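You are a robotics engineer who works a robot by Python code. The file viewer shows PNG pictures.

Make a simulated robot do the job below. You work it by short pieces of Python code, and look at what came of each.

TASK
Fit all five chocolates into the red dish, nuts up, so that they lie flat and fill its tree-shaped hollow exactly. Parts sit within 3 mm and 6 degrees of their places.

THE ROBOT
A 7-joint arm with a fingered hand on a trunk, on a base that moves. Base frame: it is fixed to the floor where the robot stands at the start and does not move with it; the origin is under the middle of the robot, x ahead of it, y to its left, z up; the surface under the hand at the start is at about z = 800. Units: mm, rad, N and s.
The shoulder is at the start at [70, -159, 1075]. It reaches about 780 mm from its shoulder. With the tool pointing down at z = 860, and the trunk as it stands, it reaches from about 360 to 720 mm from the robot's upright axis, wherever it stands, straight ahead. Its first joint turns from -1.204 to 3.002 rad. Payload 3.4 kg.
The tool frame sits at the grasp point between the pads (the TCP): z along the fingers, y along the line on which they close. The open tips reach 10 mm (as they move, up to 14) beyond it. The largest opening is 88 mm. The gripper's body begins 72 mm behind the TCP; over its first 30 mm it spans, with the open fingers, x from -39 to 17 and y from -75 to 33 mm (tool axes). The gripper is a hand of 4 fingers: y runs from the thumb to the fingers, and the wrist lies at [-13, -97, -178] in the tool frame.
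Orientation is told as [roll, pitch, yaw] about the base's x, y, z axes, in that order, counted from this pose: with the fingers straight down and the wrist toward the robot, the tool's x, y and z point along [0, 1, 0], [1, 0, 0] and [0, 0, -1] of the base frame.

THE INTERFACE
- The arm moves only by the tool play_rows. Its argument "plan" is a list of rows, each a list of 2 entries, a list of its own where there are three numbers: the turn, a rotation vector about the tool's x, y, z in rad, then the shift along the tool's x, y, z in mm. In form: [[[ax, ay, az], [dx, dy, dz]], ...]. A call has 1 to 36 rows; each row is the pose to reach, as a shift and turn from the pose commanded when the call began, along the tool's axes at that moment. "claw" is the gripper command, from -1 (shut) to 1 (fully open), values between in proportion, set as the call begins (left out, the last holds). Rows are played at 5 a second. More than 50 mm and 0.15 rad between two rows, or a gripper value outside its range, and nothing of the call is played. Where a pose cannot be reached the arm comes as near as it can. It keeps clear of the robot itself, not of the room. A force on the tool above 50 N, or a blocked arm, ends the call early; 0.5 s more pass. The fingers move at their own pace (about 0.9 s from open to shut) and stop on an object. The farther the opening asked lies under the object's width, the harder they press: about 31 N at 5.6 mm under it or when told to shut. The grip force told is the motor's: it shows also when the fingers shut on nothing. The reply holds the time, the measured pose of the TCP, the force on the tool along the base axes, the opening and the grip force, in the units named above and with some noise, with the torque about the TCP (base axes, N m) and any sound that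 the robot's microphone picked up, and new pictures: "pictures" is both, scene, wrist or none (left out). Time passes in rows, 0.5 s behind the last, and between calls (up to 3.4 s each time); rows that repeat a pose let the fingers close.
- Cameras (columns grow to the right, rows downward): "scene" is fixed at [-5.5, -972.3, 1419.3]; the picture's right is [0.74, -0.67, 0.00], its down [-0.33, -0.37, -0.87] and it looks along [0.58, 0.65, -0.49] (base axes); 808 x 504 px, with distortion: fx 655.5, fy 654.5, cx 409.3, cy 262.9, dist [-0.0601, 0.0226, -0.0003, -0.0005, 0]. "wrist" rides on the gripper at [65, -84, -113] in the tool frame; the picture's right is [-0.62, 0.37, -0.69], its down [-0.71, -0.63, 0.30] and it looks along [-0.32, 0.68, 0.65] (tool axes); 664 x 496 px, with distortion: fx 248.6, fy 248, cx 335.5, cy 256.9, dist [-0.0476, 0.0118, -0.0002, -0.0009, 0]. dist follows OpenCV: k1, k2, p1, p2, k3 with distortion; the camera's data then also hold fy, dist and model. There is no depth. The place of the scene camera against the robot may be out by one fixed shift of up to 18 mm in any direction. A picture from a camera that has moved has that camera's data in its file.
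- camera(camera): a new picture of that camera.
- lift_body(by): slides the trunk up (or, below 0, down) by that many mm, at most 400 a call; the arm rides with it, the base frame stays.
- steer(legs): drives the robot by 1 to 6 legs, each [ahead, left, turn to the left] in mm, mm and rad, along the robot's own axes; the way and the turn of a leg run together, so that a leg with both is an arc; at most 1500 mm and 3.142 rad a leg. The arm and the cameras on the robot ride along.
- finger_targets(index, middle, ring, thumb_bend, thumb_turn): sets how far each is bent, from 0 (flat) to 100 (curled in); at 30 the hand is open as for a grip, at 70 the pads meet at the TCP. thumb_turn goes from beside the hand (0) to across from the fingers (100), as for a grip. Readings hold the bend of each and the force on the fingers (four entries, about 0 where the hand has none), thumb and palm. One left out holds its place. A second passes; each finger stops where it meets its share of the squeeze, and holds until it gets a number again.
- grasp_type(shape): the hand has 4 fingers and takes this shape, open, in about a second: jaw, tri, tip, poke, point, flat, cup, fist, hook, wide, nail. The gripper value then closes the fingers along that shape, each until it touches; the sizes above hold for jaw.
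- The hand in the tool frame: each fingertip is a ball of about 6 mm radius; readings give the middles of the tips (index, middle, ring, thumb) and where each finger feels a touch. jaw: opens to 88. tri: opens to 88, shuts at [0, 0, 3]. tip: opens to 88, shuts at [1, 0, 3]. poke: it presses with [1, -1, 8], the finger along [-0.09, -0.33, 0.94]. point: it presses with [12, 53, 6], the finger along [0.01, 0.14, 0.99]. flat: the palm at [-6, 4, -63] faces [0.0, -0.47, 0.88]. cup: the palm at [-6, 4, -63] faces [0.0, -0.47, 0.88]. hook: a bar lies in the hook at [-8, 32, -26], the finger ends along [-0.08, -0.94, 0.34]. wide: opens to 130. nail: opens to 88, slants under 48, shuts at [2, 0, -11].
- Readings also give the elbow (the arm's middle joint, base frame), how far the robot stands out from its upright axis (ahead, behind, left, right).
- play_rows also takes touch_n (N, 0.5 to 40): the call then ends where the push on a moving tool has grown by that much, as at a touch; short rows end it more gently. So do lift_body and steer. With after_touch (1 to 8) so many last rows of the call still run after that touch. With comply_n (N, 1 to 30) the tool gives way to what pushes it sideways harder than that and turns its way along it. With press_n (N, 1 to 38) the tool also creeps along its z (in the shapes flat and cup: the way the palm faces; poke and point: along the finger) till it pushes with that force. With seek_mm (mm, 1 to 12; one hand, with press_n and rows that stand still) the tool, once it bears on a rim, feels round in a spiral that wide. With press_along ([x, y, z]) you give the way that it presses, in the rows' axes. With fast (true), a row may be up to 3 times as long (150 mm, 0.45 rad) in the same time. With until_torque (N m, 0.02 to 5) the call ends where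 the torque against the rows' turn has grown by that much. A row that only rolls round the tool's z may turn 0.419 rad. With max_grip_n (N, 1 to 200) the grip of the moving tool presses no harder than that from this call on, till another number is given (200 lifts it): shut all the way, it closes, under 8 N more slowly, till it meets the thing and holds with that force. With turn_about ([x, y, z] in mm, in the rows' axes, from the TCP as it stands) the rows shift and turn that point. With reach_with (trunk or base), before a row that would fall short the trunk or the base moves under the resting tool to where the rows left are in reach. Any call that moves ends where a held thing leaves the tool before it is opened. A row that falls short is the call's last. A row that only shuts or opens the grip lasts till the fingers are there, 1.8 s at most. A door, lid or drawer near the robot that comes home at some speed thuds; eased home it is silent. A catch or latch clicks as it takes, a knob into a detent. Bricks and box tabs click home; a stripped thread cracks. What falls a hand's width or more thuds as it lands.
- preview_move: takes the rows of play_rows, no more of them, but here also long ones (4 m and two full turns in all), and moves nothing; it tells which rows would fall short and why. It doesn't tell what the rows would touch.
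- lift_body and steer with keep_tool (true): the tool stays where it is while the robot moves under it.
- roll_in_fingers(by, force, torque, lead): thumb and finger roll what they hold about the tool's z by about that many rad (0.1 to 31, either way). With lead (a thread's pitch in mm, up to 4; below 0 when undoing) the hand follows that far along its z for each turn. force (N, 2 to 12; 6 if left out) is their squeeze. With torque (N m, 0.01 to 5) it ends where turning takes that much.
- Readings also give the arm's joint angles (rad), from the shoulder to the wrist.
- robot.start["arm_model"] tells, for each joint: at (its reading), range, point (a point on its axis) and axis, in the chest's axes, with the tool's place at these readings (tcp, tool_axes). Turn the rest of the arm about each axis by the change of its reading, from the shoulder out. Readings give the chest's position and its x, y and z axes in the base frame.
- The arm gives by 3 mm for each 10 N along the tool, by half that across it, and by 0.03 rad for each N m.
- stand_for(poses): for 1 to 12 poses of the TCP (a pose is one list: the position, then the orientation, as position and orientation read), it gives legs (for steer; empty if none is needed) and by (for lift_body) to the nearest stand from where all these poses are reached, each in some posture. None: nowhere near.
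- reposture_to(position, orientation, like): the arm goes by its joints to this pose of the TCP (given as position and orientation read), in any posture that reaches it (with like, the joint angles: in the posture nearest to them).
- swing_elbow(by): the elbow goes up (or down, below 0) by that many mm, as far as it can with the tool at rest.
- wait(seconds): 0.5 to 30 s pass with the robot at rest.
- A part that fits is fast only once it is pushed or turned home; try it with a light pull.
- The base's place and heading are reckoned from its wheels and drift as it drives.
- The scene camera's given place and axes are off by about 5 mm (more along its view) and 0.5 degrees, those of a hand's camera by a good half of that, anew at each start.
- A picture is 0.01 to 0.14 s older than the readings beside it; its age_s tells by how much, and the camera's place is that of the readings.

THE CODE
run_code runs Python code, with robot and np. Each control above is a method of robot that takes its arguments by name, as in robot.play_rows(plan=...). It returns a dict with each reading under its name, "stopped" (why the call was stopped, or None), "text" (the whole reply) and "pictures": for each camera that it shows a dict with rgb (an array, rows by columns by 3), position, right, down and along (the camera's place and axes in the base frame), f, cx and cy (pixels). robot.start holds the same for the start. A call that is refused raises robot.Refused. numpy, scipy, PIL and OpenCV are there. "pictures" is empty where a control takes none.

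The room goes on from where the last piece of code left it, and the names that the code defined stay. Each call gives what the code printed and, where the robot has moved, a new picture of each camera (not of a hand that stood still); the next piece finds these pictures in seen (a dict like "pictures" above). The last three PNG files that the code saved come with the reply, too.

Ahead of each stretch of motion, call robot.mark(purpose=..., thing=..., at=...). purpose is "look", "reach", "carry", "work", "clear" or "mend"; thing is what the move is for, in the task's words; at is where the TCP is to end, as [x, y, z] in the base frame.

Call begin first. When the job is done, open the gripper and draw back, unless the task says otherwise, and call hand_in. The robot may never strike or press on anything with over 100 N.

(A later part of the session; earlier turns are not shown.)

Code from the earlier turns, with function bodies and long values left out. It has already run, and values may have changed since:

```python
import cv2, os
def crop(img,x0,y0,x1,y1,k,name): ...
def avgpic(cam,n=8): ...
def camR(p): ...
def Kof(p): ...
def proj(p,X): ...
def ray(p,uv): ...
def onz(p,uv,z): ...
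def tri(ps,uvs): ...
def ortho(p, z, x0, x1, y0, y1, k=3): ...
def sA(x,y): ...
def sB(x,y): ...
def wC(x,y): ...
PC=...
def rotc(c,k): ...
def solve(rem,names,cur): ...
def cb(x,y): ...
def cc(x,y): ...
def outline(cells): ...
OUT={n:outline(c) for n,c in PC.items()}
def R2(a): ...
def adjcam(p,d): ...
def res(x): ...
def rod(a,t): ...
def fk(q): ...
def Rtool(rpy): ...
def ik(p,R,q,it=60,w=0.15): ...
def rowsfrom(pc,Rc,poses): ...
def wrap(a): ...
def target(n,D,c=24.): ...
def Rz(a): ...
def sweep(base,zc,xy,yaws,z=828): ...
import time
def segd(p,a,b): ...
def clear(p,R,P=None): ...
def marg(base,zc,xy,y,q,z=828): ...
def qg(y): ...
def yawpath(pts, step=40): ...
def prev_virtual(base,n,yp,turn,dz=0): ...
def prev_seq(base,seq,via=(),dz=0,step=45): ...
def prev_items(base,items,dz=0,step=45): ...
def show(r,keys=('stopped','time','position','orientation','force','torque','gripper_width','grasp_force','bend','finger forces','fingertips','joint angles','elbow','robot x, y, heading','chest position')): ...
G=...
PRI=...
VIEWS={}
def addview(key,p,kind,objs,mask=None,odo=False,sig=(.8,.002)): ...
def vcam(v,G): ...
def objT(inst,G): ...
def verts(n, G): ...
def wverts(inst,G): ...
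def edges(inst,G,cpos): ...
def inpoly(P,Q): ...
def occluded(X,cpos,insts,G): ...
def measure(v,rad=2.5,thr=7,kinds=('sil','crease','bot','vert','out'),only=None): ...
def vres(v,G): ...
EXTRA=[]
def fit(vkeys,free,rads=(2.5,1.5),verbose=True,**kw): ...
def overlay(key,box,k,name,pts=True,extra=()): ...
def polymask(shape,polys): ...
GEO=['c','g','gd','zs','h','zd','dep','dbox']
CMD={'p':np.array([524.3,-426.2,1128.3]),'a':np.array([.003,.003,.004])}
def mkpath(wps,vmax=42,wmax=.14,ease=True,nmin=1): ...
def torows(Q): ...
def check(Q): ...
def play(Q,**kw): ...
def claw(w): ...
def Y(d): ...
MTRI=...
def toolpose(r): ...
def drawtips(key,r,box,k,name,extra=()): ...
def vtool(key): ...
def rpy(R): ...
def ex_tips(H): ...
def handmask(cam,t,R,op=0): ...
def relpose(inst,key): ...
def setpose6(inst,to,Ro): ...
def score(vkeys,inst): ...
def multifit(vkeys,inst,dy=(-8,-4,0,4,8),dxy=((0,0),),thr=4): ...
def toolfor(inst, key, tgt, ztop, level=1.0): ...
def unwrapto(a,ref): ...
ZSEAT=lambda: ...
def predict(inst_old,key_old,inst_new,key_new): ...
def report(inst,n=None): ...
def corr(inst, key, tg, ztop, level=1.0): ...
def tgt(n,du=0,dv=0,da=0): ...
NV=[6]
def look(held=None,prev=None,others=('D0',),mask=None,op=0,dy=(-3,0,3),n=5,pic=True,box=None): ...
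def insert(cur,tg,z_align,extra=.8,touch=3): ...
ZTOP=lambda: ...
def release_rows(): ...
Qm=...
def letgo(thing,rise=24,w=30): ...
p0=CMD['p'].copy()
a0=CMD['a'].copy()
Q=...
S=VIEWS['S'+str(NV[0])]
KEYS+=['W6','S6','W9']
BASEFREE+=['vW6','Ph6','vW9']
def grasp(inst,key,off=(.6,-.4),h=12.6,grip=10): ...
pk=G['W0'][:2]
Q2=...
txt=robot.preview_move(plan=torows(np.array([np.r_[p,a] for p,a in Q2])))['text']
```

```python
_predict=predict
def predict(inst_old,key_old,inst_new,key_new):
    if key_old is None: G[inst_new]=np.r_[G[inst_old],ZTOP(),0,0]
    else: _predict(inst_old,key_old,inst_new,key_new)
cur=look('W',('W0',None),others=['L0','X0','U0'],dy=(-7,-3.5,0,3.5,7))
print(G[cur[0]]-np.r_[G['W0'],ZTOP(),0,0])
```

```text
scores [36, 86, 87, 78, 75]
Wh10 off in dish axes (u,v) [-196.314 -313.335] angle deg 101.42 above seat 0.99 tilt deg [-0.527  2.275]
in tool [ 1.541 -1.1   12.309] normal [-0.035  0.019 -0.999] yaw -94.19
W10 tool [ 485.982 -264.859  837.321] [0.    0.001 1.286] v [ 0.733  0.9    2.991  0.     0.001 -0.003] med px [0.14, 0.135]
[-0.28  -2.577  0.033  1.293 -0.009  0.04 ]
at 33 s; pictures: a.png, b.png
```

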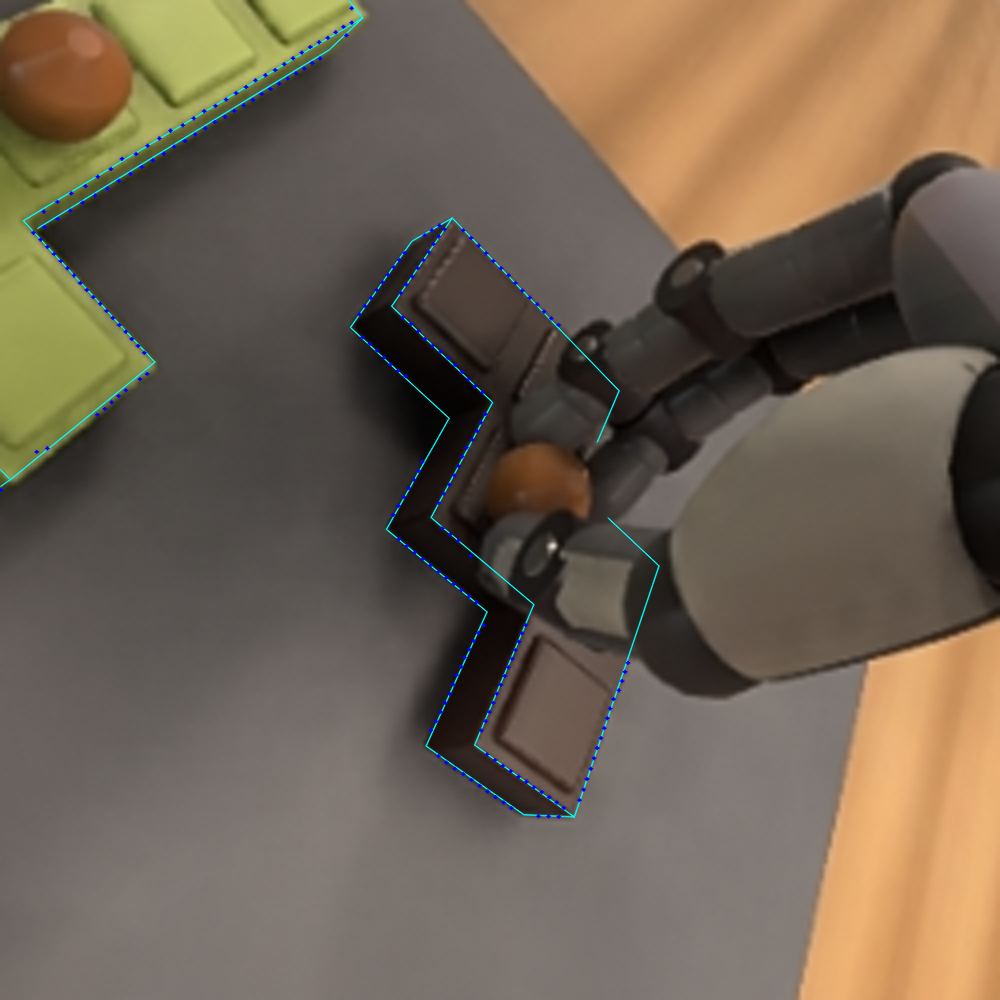

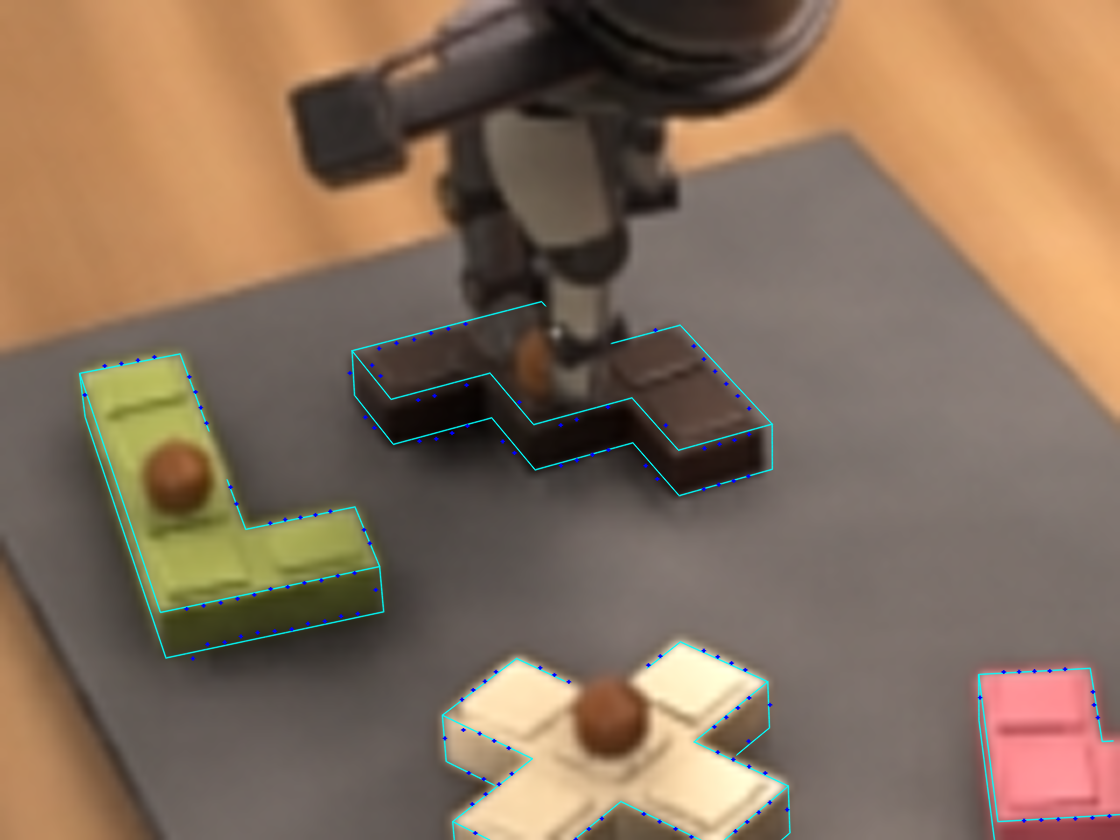

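```python
def piececlear(Q,inst,key,objs):
    # least height of the carried piece's underside over nuts and tops it passes
    tr,Rr=relpose(inst,key); n=inst[0]; pts=np.array([[24*(a+i),24*(b+j),-12] for a,b in PC[n] for i in(-.5,0,.5) for j in(-.5,0,.5)]); mn=1e3
    QQ=np.r_[[np.r_[CMD['p'],CMD['a']]],Q]; QQ=np.concatenate([np.linspace(a,b,5)[1:] for a,b in zip(QQ[:-1],QQ[1:])])
    for q in QQ:
        X=q[:3]+(tr+pts@Rr.T)@Rtool(q[3:]).T
        for o in objs:
            m=np.linalg.norm(X[:,:2]-G[o][:2],axis=1)<15
            if m.any(): mn=min(mn,X[m,2].min()-(ZTOP()+17))
    return mn
tg=tgt('W'); p,Rt=toolfor(*cur,tg,ZSEAT()+17,level=0); a=unwrapto(rpy(Rt),np.radians(-25)); p=p-[0,0,1.5]; print(p,np.degrees(a))
p0=CMD['p'].copy(); a0=CMD['a'].copy()
Q=mkpath([(p0+[0,0,16],a0),(p0+[18,-26,48],Y(64)),([590,-420,890],Y(22)),(np.r_[p[:2]+[-10,14],880],a+[0,0,.06]),(p,a)],vmax=34,wmax=.13)
print('over nuts',piececlear(Q,*cur,['L0','X0','U0','Pd']))
assert check(Q)
robot.mark(purpose='carry',thing='dark W-shaped chocolate',at=[*tg[:2].round(1).tolist(),836])
r=play(Q); print(r.get('touch'))
cur=look('W',cur,others=['D0','Pd'],dy=(-5,0,5))
```

```text
[ 693.054 -572.658  851.827] [  0.022   0.03  -27.759]
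over nuts 17.169354144124668
rows 17 clearance {'gun': 38, 'jar': 198, 'cloth': 125, 'wall': 96}
every row is in reach
stopped : None
time : 37.7
position : [691.3, -573.9, 855.2]
orientation : [0.003, 0.002, -0.487]
force : [0.3, 1.0, -0.7]
torque : [-0.01, -0.02, 0.02]
gripper_width : 6.2
grasp_force : 9.6
bend : [66.0, 70.0, 100.0, 66.0, 100.0]
finger forces : [7.3, 3.1, 0.0, 0.0, 8.7, 0.0]
fingertips : [[7.2, 8.7, 3.9], [-7.7, 6.4, 2.6], [-21.0, -4.3, -55.0], [1.1, -11.2, 1.2]]
joint angles : [1.883, -0.25, -0.761, 1.072, 0.962, -0.497, -0.096]
elbow : [349.9, -417.4, 1141.2]
robot x, y, heading : [10.6, -307.6, 0.006]
chest position : [13.8, -309.6, 1072.2]
cmd [ 693.054 -572.658  851.827] [ 0.     0.001 -0.484]
[[5.2, 6.0, 4.8], [-4.2, 4.8, 4.7], None, [1.3, -6.7, 2.8]]
scores [70, 72, 72]
Wh11 off in dish axes (u,v) [-1.057 -1.592] angle deg -0.66 above seat 17.89 tilt deg [0.658 2.025]
in tool [ 1.75 -1.22 12.54] normal [ 0.006  0.035 -0.999] yaw -93.54
W11 tool [ 692.035 -571.294  854.446] [ 0.     0.001 -0.485] v [ 1.29   0.135 -0.137 -0.001 -0.001  0.001] med px [0.134, 0.099]
at 38 s; pictures: scene, wrist, a.png, b.png
```

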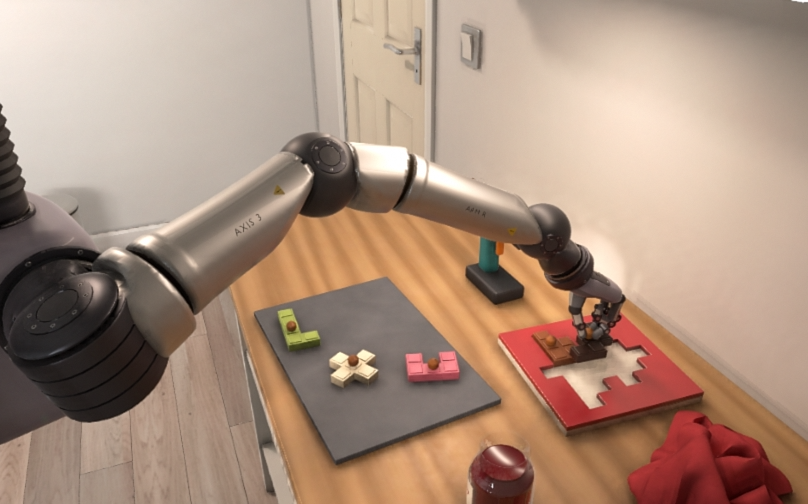

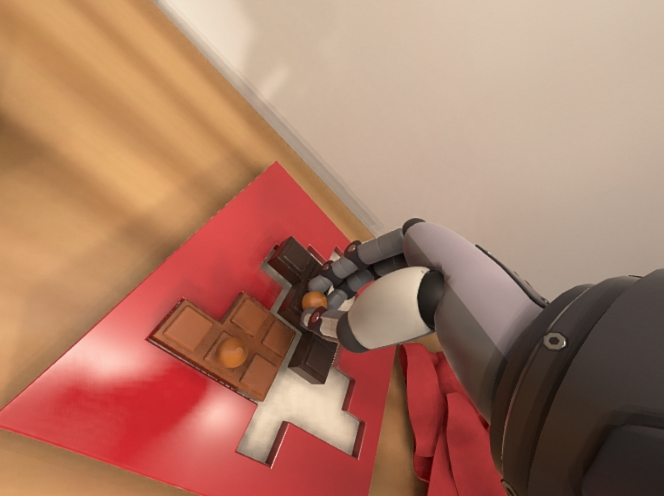

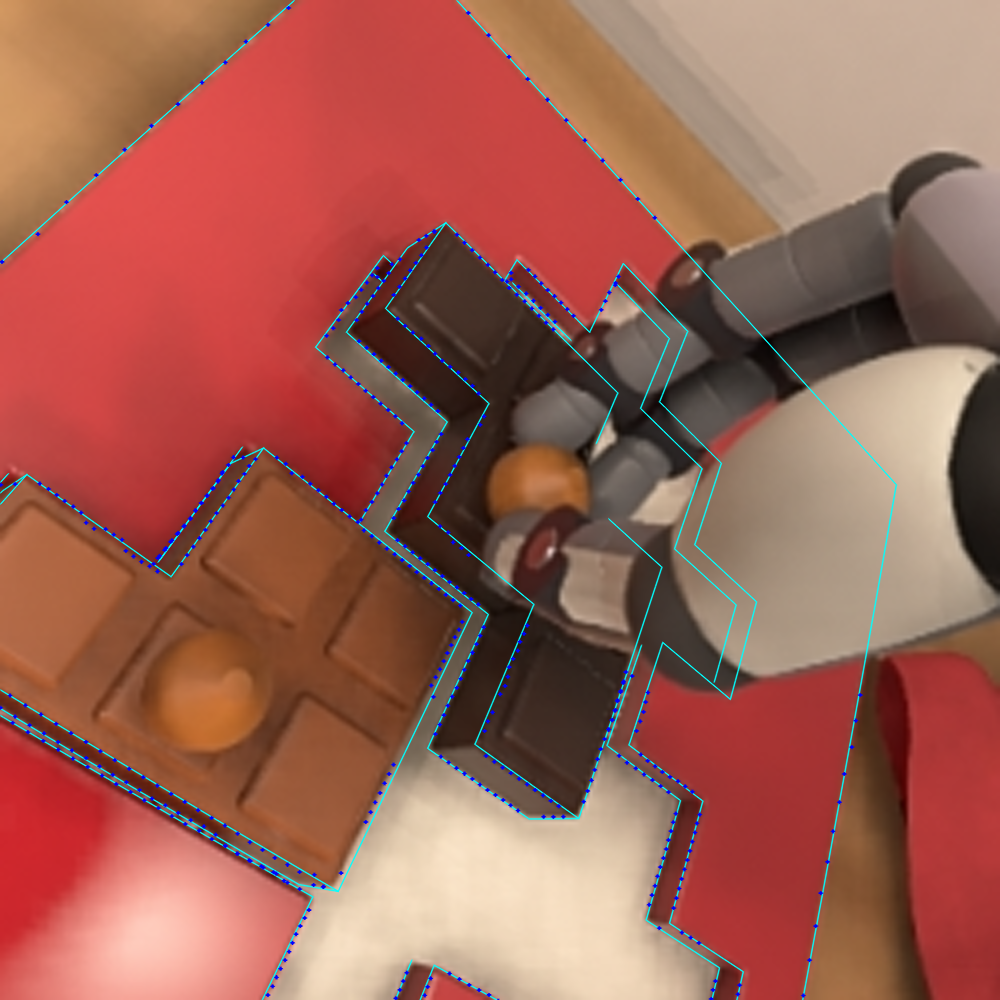

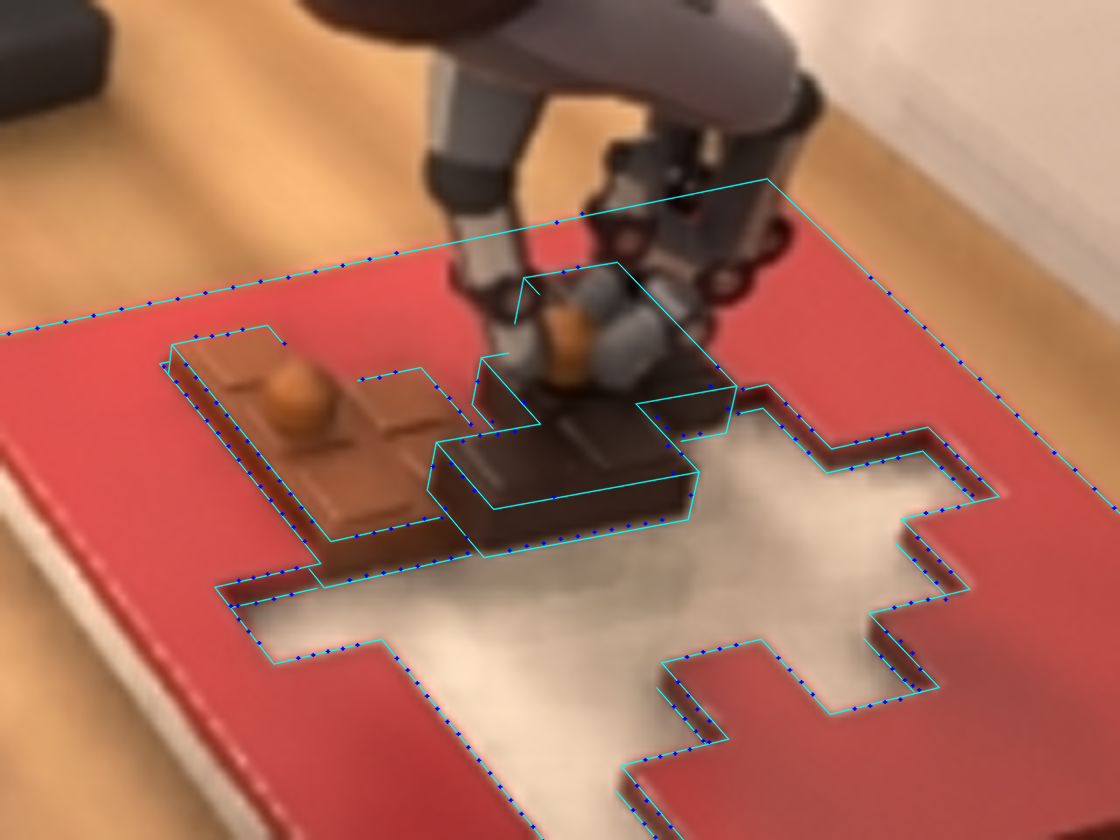

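```python
import inspect
GAM={'scene':1.,'wrist':1.}
def measure(v,rad=2.5,thr=7,kinds=('sil','crease','bot','vert','out'),only=None):
    cam=vcam(v,G); img=v['p']['rgbf']; H,W=img.shape[:2]; out={}; gam=GAM[v['kind']]
    if v.get('gam')!=gam: v['lin']=((np.clip(img,0,255)/255)**gam*255).astype(np.float32); v['gam']=gam
    for inst in v['objs']:
        if only and inst not in only: continue
        V,E=edges(inst,G,cam['position']); rec=[]
        if ((V-cam['position'])@camR(cam)[2]).min()<15: continue
        for i,j,kind,fr in E:
            if kind not in kinds: continue
            uv=proj(cam,V[[i,j]]); ln=np.linalg.norm(uv[1]-uv[0])
            if ln<5 or ln>1500: continue
            m=max(1,min(int((ln-3)/2.5),30)); ts=(2.5+(np.arange(m)+.5)/m*(ln-5))/ln
            X=V[i]+np.outer(ts,V[j]-V[i]); c=(X-cam['position'])@camR(cam).T; U=proj(cam,X); T=proj(cam,X+(V[j]-V[i])*.01)-U; T/=np.linalg.norm(T,axis=1)[:,None]; N=np.c_[-T[:,1],T[:,0]]
            ok=(U[:,0]>5)&(U[:,0]<W-6)&(U[:,1]>5)&(U[:,1]<H-6)&(np.hypot(c[:,0],c[:,1])<2.2*c[:,2])&~occluded(X,cam['position'],v['objs'],G)
            if kind in('crease','bot'):
                k=len(OUT[inst[0]][0]); dz=(V[k]-V[0])*(1 if kind=='crease' else -1); ok&=np.abs(((proj(cam,X+dz)-U)*N).sum(1))>2.5
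            if kind=='bot' and inst[0]!='D':   # an underside edge next to another part's rim is not trusted
                for sh in (-1.2,1.2):
                    ok&=~occluded(X+[0,0,sh],cam['position'],[o for o in v['objs'] if o!=inst and not(o[0]=='D' and sh<0 and False)],G)
            if v['mask'] is not None: ok&=~v['mask'][np.clip(U[:,1],0,H-1).astype(int),np.clip(U[:,0],0,W-1).astype(int)]
            if not ok.any(): continue
            U,T,N,ts=U[ok],T[ok],N[ok],ts[ok]; ss=np.arange(-rad-1.5,rad+1.51,.25)
            Pp=(U[:,None,None]+N[:,None,None]*ss[None,:,None,None]+T[:,None,None]*np.array([-1,0,1.])[None,None,:,None]).astype(np.float32)
            def grad(im):
                pr=np.stack([cv2.remap(im,Pp[:,:,a,0].copy(),Pp[:,:,a,1].copy(),cv2.INTER_CUBIC) for a in range(3)]).mean(0); return np.linalg.norm(pr[:,6:]-pr[:,:-6],axis=2)/1.5
            gr=grad(img); gl=grad(v['lin']); s2=ss[3:-3]
            for a in range(len(U)):
                g=gr[a]; pk=np.where((g[1:-1]>=g[:-2])&(g[1:-1]>g[2:]))[0]+1; pk=pk[np.abs(s2[pk])<=rad+.25]
                if not len(pk): continue
                b=pk[np.argmax(g[pk]*np.exp(-.5*(s2[pk]/rad)**2))]; st=g[b]
                if st<thr: continue
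                g=gl[a]; b0=b
                while 0<b<len(g)-1 and (g[b+1]>g[b] or g[b-1]>g[b]): b+=1 if g[b+1]>g[b-1] else -1
                if not(0<b<len(g)-1) or abs(b-b0)>4: continue
                off=s2[b]+.25*.5*(g[b-1]-g[b+1])/(g[b-1]-2*g[b]+g[b+1]-1e-9)
                w={'sil':1,'out':.7,'vert':.7,'crease':.7,'bot':.5}[kind]*min(1,st/25)
                rec.append((i,j,ts[a],*(U[a]+N[a]*off),*N[a],w))
        if rec: out[inst]=np.array(rec)
    v['E']=out
VIEWS['S9']['objs']=['D0','Pd']
KK=KEYS+['S9','W11','S11']; FF=BASEFREE+['vW11','Wh11','Pd']; Gs={k:v.copy() for k,v in G.items()}
for gm in (1.,1.5,2.2):
    G.update({k:v.copy() for k,v in Gs.items()}); GAM.update(scene=gm,wrist=gm); t0=time.time()
    fit(KK,FF,rads=(1.3,1.2),verbose=False,thr=5)
    print(gm,{k:G[k] for k in GEO[:-1]},round(time.time()-t0))
    print('  ',{k:round(float(np.mean(np.log1p(vres(VIEWS[k],G)**2))),3) for k in KK}); report('Wh11'); report('Pd')
```

```text
1.0 {'c': array([23.944]), 'g': array([0.513]), 'gd': array([0.57]), 'zs': array([811.945]), 'h': array([11.778]), 'zd': array([818.603]), 'dep': array([6.599])} 99
   {'S0': 0.184, 'W0': 0.11, 'W1': 0.123, 'S2': 0.165, 'W2': 0.23, 'W3': 0.219, 'W4': 0.23, 'W6': 0.26, 'S6': 0.177, 'W9': 0.273, 'S9': 0.167, 'W11': 0.384, 'S11': 0.221}
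Wh11 off in dish axes (u,v) [-1.135 -1.697] angle deg -0.72 above seat 18.2 tilt deg [0.518 1.983]
Pd off in dish axes (u,v) [-0.528  0.417] angle deg -0.51
1.5 {'c': array([23.952]), 'g': array([0.551]), 'gd': array([0.549]), 'zs': array([811.775]), 'h': array([11.89]), 'zd': array([818.725]), 'dep': array([6.82])} 95
   {'S0': 0.179, 'W0': 0.106, 'W1': 0.104, 'S2': 0.169, 'W2': 0.24, 'W3': 0.22, 'W4': 0.252, 'W6': 0.268, 'S6': 0.171, 'W9': 0.286, 'S9': 0.156, 'W11': 0.387, 'S11': 0.207}
Wh11 off in dish axes (u,v) [-1.191 -1.773] angle deg -0.68 above seat 18.35 tilt deg [0.399 1.88 ]
Pd off in dish axes (u,v) [-0.429  0.454] angle deg -0.48
2.2 {'c': array([23.959]), 'g': array([0.6]), 'gd': array([0.542]), 'zs': array([811.579]), 'h': array([12.019]), 'zd': array([818.939]), 'dep': array([7.084])} 92
   {'S0': 0.186, 'W0': 0.128, 'W1': 0.112, 'S2': 0.186, 'W2': 0.263, 'W3': 0.239, 'W4': 0.279, 'W6': 0.305, 'S6': 0.182, 'W9': 0.306, 'S9': 0.166, 'W11': 0.387, 'S11': 0.207}
Wh11 off in dish axes (u,v) [-1.195 -1.909] angle deg -0.62 above seat 18.51 tilt deg [0.244 1.679]
Pd off in dish axes (u,v) [-0.282  0.461] angle deg -0.43
at 38 s; pictures: none, as the robot has not moved
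```

```python
GAM.update(scene=1.3,wrist=1.3); G.update({k:v.copy() for k,v in Gs.items()})
ex=EXTRA[:]; EXTRA[:]=[]
G['h']=np.array([11.9]); G['dep']=np.array([6.5]); G['g']=np.array([.52])
fit(['S9','W11','S11'],['vW11','Wh11','Pd'],rads=(1.3,1.2),verbose=False,thr=5); report('Wh11'); report('Pd')
def poly2(n,ps):
    k=len(OUT[n][0]); return verts(n,G)[:k,:2]@R2(ps[2]).T+ps[:2]
def sdist(P,Q):
    a=P; b=np.roll(P,-1,0); d=b-a; t=np.clip(((Q[:,None]-a)*d).sum(2)/(d*d).sum(1),0,1); D=np.linalg.norm(Q[:,None]-a-t[...,None]*d,axis=2).min(1); return np.where(inpoly(P,Q),-D,D)
def gaps(n,ps,objs):
    A=poly2(n,ps); o={}
    for k in objs:
        B=poly2(k[0],G[k][:3])
        o[k]=round(float(min((-sdist(B,A)).min(),sdist(A,B).min()) if k[0]=='D' else min(sdist(B,A).min(),sdist(A,B).min())),2)
    return o
print(gaps('W',tgt('W',.1,.1),['D0','Pd']))
p,a=corr(*cur,tgt('W',.2,.1),ZSEAT()+14); print(p-CMD['p'],np.degrees(a),clear(p,Rtool(a)))
Q=mkpath([(p,a)],vmax=3,wmax=.03,ease=False); r=play(Q)
cur=look('W',cur,others=['D0','Pd'],dy=(0,)); print(gaps('W',G[cur[0]][:3],['D0','Pd']))
```

```text
Wh11 off in dish axes (u,v) [-1.295 -1.681] angle deg -0.64 above seat 18.21 tilt deg [0.538 1.932]
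Pd off in dish axes (u,v) [-0.661  0.407] angle deg -0.5
{'D0': 0.97, 'Pd': 0.85}
[ 0.636 -1.967 -4.186] [  0.445  -1.929 -27.122] {'gun': np.float64(51.896855728904214), 'jar': np.float64(190.57399990312933), 'cloth': np.float64(122.31788927931183), 'wall': np.float64(96.52665658604656)}
stopped : None
time : 38.6
position : [693.1, -574.7, 849.3]
orientation : [0.005, -0.031, -0.478]
force : [-0.4, 0.4, -0.4]
torque : [-0.02, -0.05, -0.02]
gripper_width : 6.7
grasp_force : 10.7
bend : [68.0, 70.0, 100.0, 66.0, 100.0]
finger forces : [7.4, 2.6, 0.0, 0.0, 9.0, 0.1]
fingertips : [[7.0, 9.4, 2.8], [-7.7, 6.4, 2.6], [-21.0, -4.3, -55.0], [-0.3, -10.3, 1.9]]
joint angles : [1.894, -0.243, -0.724, 1.1, 0.984, -0.431, -0.15]
elbow : [352.4, -415.2, 1142.2]
robot x, y, heading : [10.6, -307.7, 0.006]
chest position : [13.9, -309.6, 1072.2]
cmd [ 693.69  -574.625  847.641] [ 0.008 -0.034 -0.473]
scores [86]
Wh12 off in dish axes (u,v) [-0.233  0.997] angle deg 1.2 above seat 13.88 tilt deg [ 1.254 -1.551]
in tool [ 2.053 -1.404 12.226] normal [-0.028  0.018 -0.999] yaw -94.8
W12 tool [ 693.734 -573.291  849.956] [ 0.004 -0.033 -0.475] v [ 1.3    0.309 -0.183 -0.002 -0.    -0.001] med px [0.126, 0.096]
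{'D0': 0.1, 'Pd': 1.44}
at 39 s; pictures: scene, wrist, a.png, b.png
```

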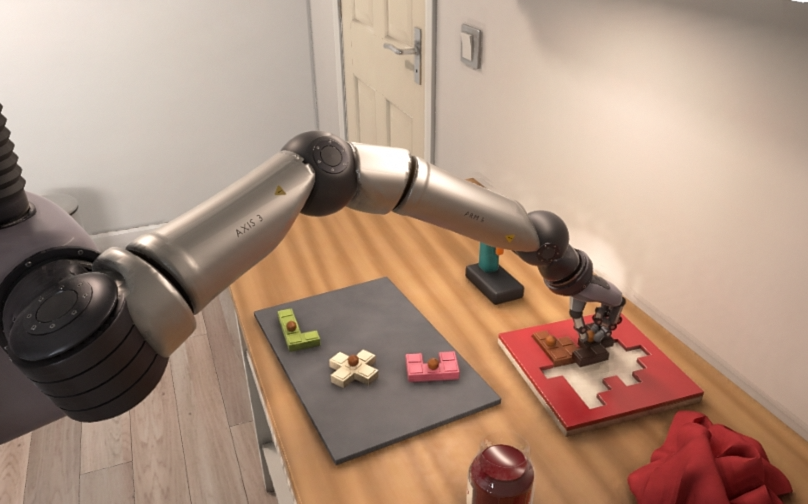

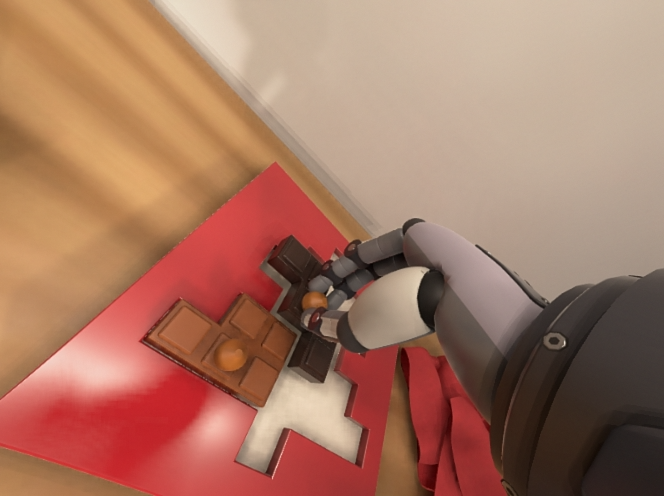

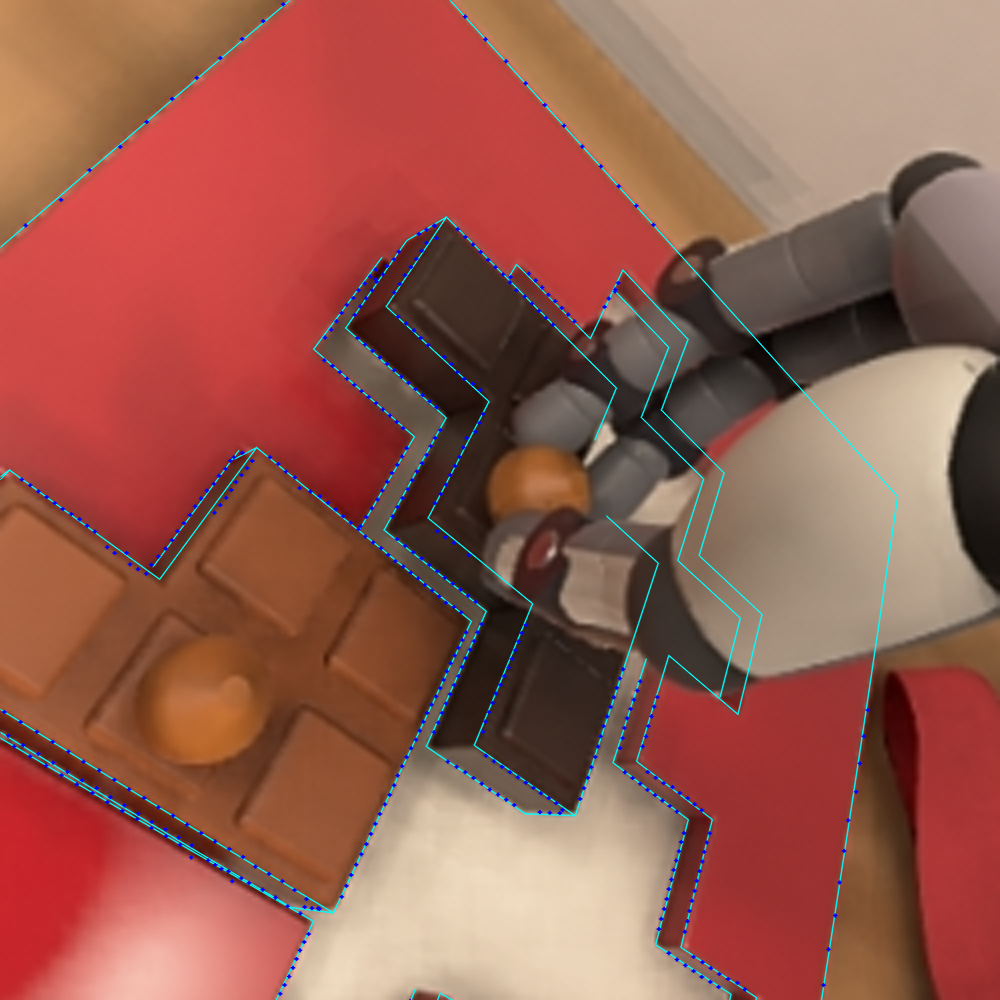

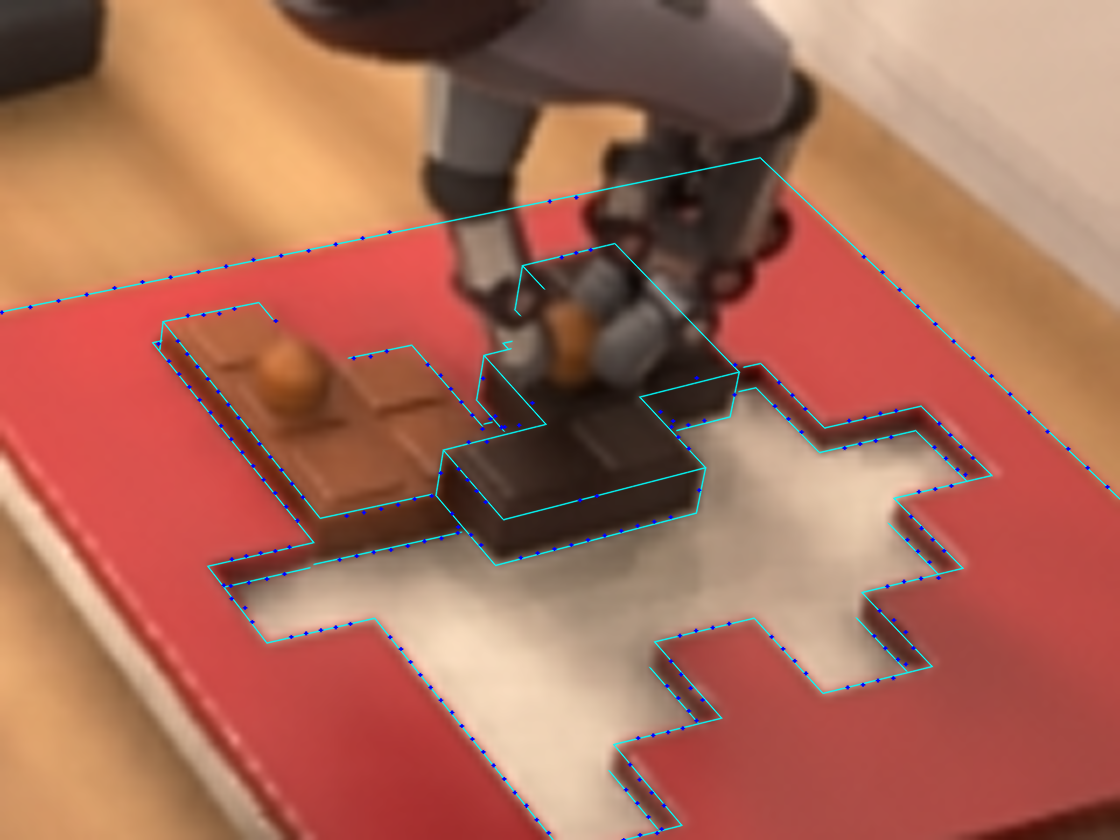

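```python
G['Pd']=np.r_[G['Pd'][:3],ZSEAT(),0,0]; PRI['Pd']=(G['Pd'].copy(),[5,5,.1,2,.002,.002])
fit(['S9','W11','S11','W12','S12'],['vW11','Wh11','vW12','Wh12','Pd'],rads=(1.3,1.2),verbose=False,thr=5); report('Wh12'); report('Pd')
p,a=corr(*cur,tgt('W',.2,.1),ZSEAT()+8.5,level=.7); print(p-CMD['p'],np.degrees(a))
Q=np.array([np.r_[p+[0,0,z],a] for z in (4.8,2.4,0)]); r=play(Q,touch_n=3)
cur=look('W',cur,others=['D0','Pd'],dy=(0,)); print(gaps('W',G[cur[0]][:3],['D0','Pd']))
```

```text
Wh12 off in dish axes (u,v) [-0.264  1.008] angle deg 1.19 above seat 13.87 tilt deg [ 1.247 -1.53 ]
Pd off in dish axes (u,v) [-0.474  0.525] angle deg -0.43 above seat -0.36 tilt deg [ 0.04  -0.072]
[-0.833  0.122 -5.34 ] [ -0.82   -1.374 -28.274]
stopped : None
time : 39.6
position : [692.5, -574.4, 844.9]
orientation : [-0.013, -0.026, -0.493]
force : [0.1, 1.0, -0.3]
torque : [-0.01, 0.01, 0.03]
gripper_width : 6.7
grasp_force : 10.0
bend : [68.0, 70.0, 100.0, 66.0, 100.0]
finger forces : [7.5, 2.6, 0.1, 0.0, 8.9, 0.1]
fingertips : [[7.0, 9.4, 2.8], [-7.7, 6.4, 2.6], [-21.0, -4.3, -55.0], [-0.3, -10.3, 1.9]]
joint angles : [1.862, -0.257, -0.759, 1.08, 0.967, -0.447, -0.093]
elbow : [353.4, -416.0, 1133.6]
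robot x, y, heading : [10.6, -307.6, 0.006]
chest position : [13.9, -309.6, 1072.2]
cmd [ 692.857 -574.502  842.301] [-0.014 -0.024 -0.493]
scores [79]
Wh13 off in dish axes (u,v) [0.522 0.762] angle deg 0.47 above seat 8.1 tilt deg [ 0.956 -1.105]
in tool [ 1.96  -1.484 12.121] normal [-0.037  0.017 -0.999] yaw -95.09
W13 tool [ 693.46  -573.695  844.095] [-0.013 -0.026 -0.492] v [ 0.912  1.015  0.072 -0.003 -0.001  0.001] med px [0.113, 0.091]
{'D0': 0.41, 'Pd': 1.28}
at 40 s; pictures: scene, wrist, a.png, b.png
```

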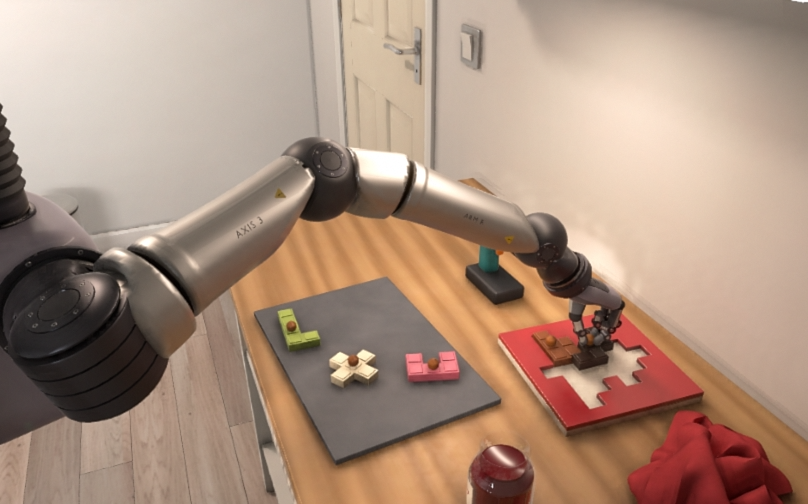

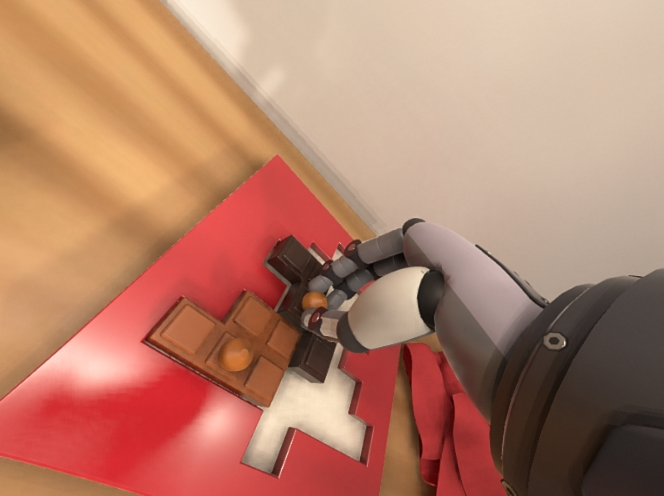

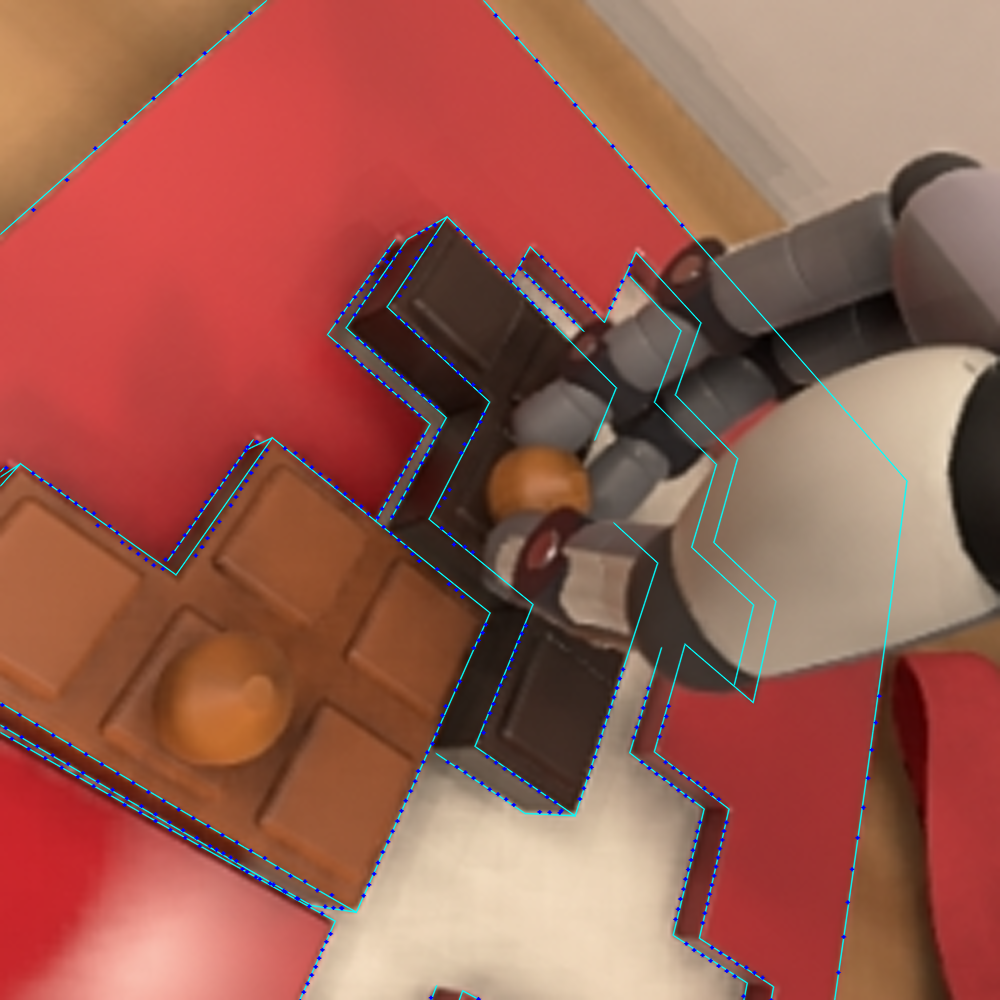

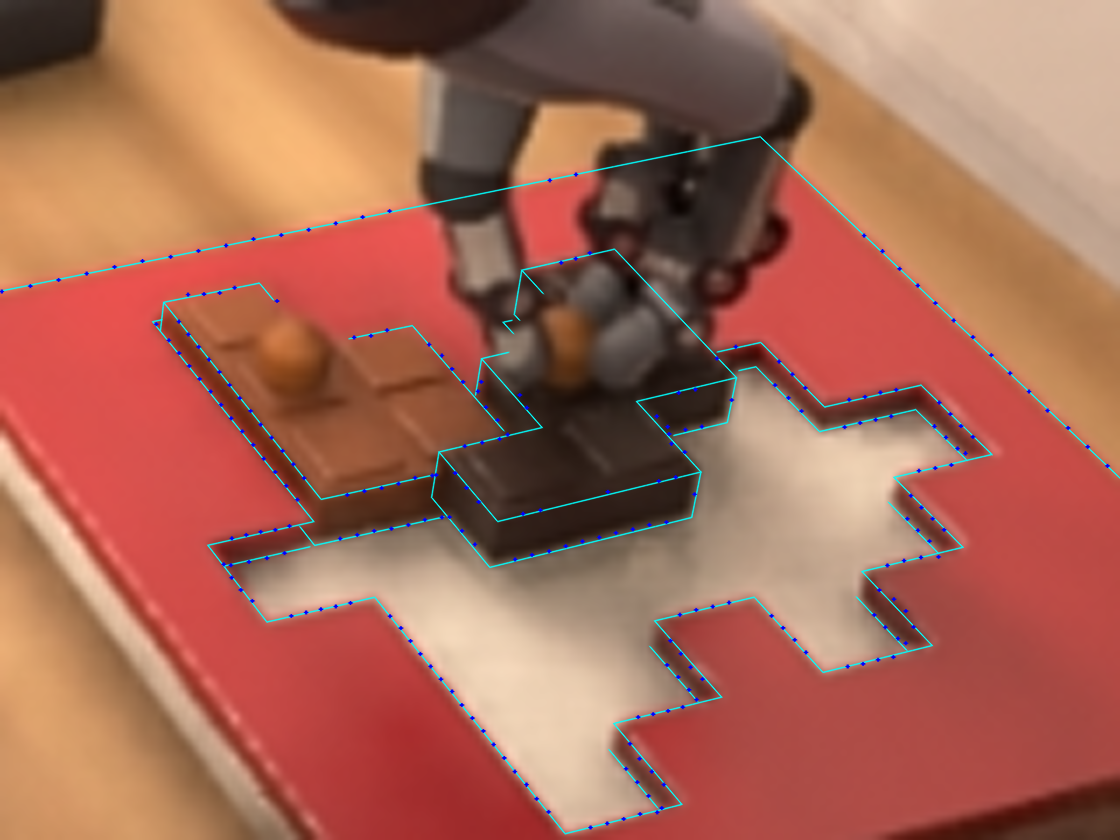

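```python
def insert(cur,tg,z_align,extra=1.2,touch=3,level=.6):
    p1,a1=corr(*cur,tg,ZSEAT()+z_align,level); p2=p1-[0,0,z_align+extra]; n=int(np.ceil((z_align+extra)/2.5))
    Q=np.array([np.r_[p1,a1]]+[np.r_[p1+(p2-p1)*(i+1)/n,a1] for i in range(n)]); 
    r=robot.play_rows(plan=torows(Q),touch_n=touch); CMD['a']=a1.copy()
    if r['stopped'] is None: CMD['p']=p2
    else: CMD['p']=np.r_[p2[:2],r['position'][2]-1.5]
    show(r); print(r.get('touch'),'cmd',CMD['p']); return r
r=insert(cur,tgt('W',0,-.1),7.8,extra=.9)
cur=look('W',cur,others=['D0','Pd'],dy=(0,)); print(gaps('W',G[cur[0]][:3],['D0','Pd']))
```

```text
stopped : None
time : 41.1
position : [692.2, -574.6, 835.7]
orientation : [-0.028, -0.021, -0.501]
force : [0.5, -0.7, -0.8]
torque : [0.02, -0.03, -0.01]
gripper_width : 6.4
grasp_force : 10.1
bend : [67.0, 70.0, 100.0, 66.0, 100.0]
finger forces : [7.6, 2.1, 0.1, 0.0, 9.2, 0.0]
fingertips : [[7.3, 9.0, 3.1], [-7.7, 6.4, 2.6], [-21.0, -4.3, -55.0], [0.0, -10.0, 2.5]]
joint angles : [1.829, -0.265, -0.787, 1.056, 0.949, -0.456, -0.049]
elbow : [355.3, -413.3, 1124.5]
robot x, y, heading : [10.6, -307.6, 0.006]
chest position : [13.8, -309.6, 1072.2]
[[6.7, 5.9, 3.6], [-4.9, 4.4, 2.9], None, [1.0, -6.4, 2.9]] cmd [ 692.4   -573.56   833.324]
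scores [61]
Wh14 off in dish axes (u,v) [-0.3    0.722] angle deg -0.69 above seat -0.33 tilt deg [-0.837  0.278]
in tool [ 2.669 -1.143 12.383] normal [-0.015  0.018 -1.   ] yaw -94.45
W14 tool [ 693.253 -573.23   835.964] [-0.03  -0.02  -0.501] v [ 0.558  2.098  0.406 -0.     0.    -0.002] med px [0.13, 0.088]
{'D0': -0.07, 'Pd': 0.69}
at 41 s; pictures: scene, wrist, a.png, b.png
```

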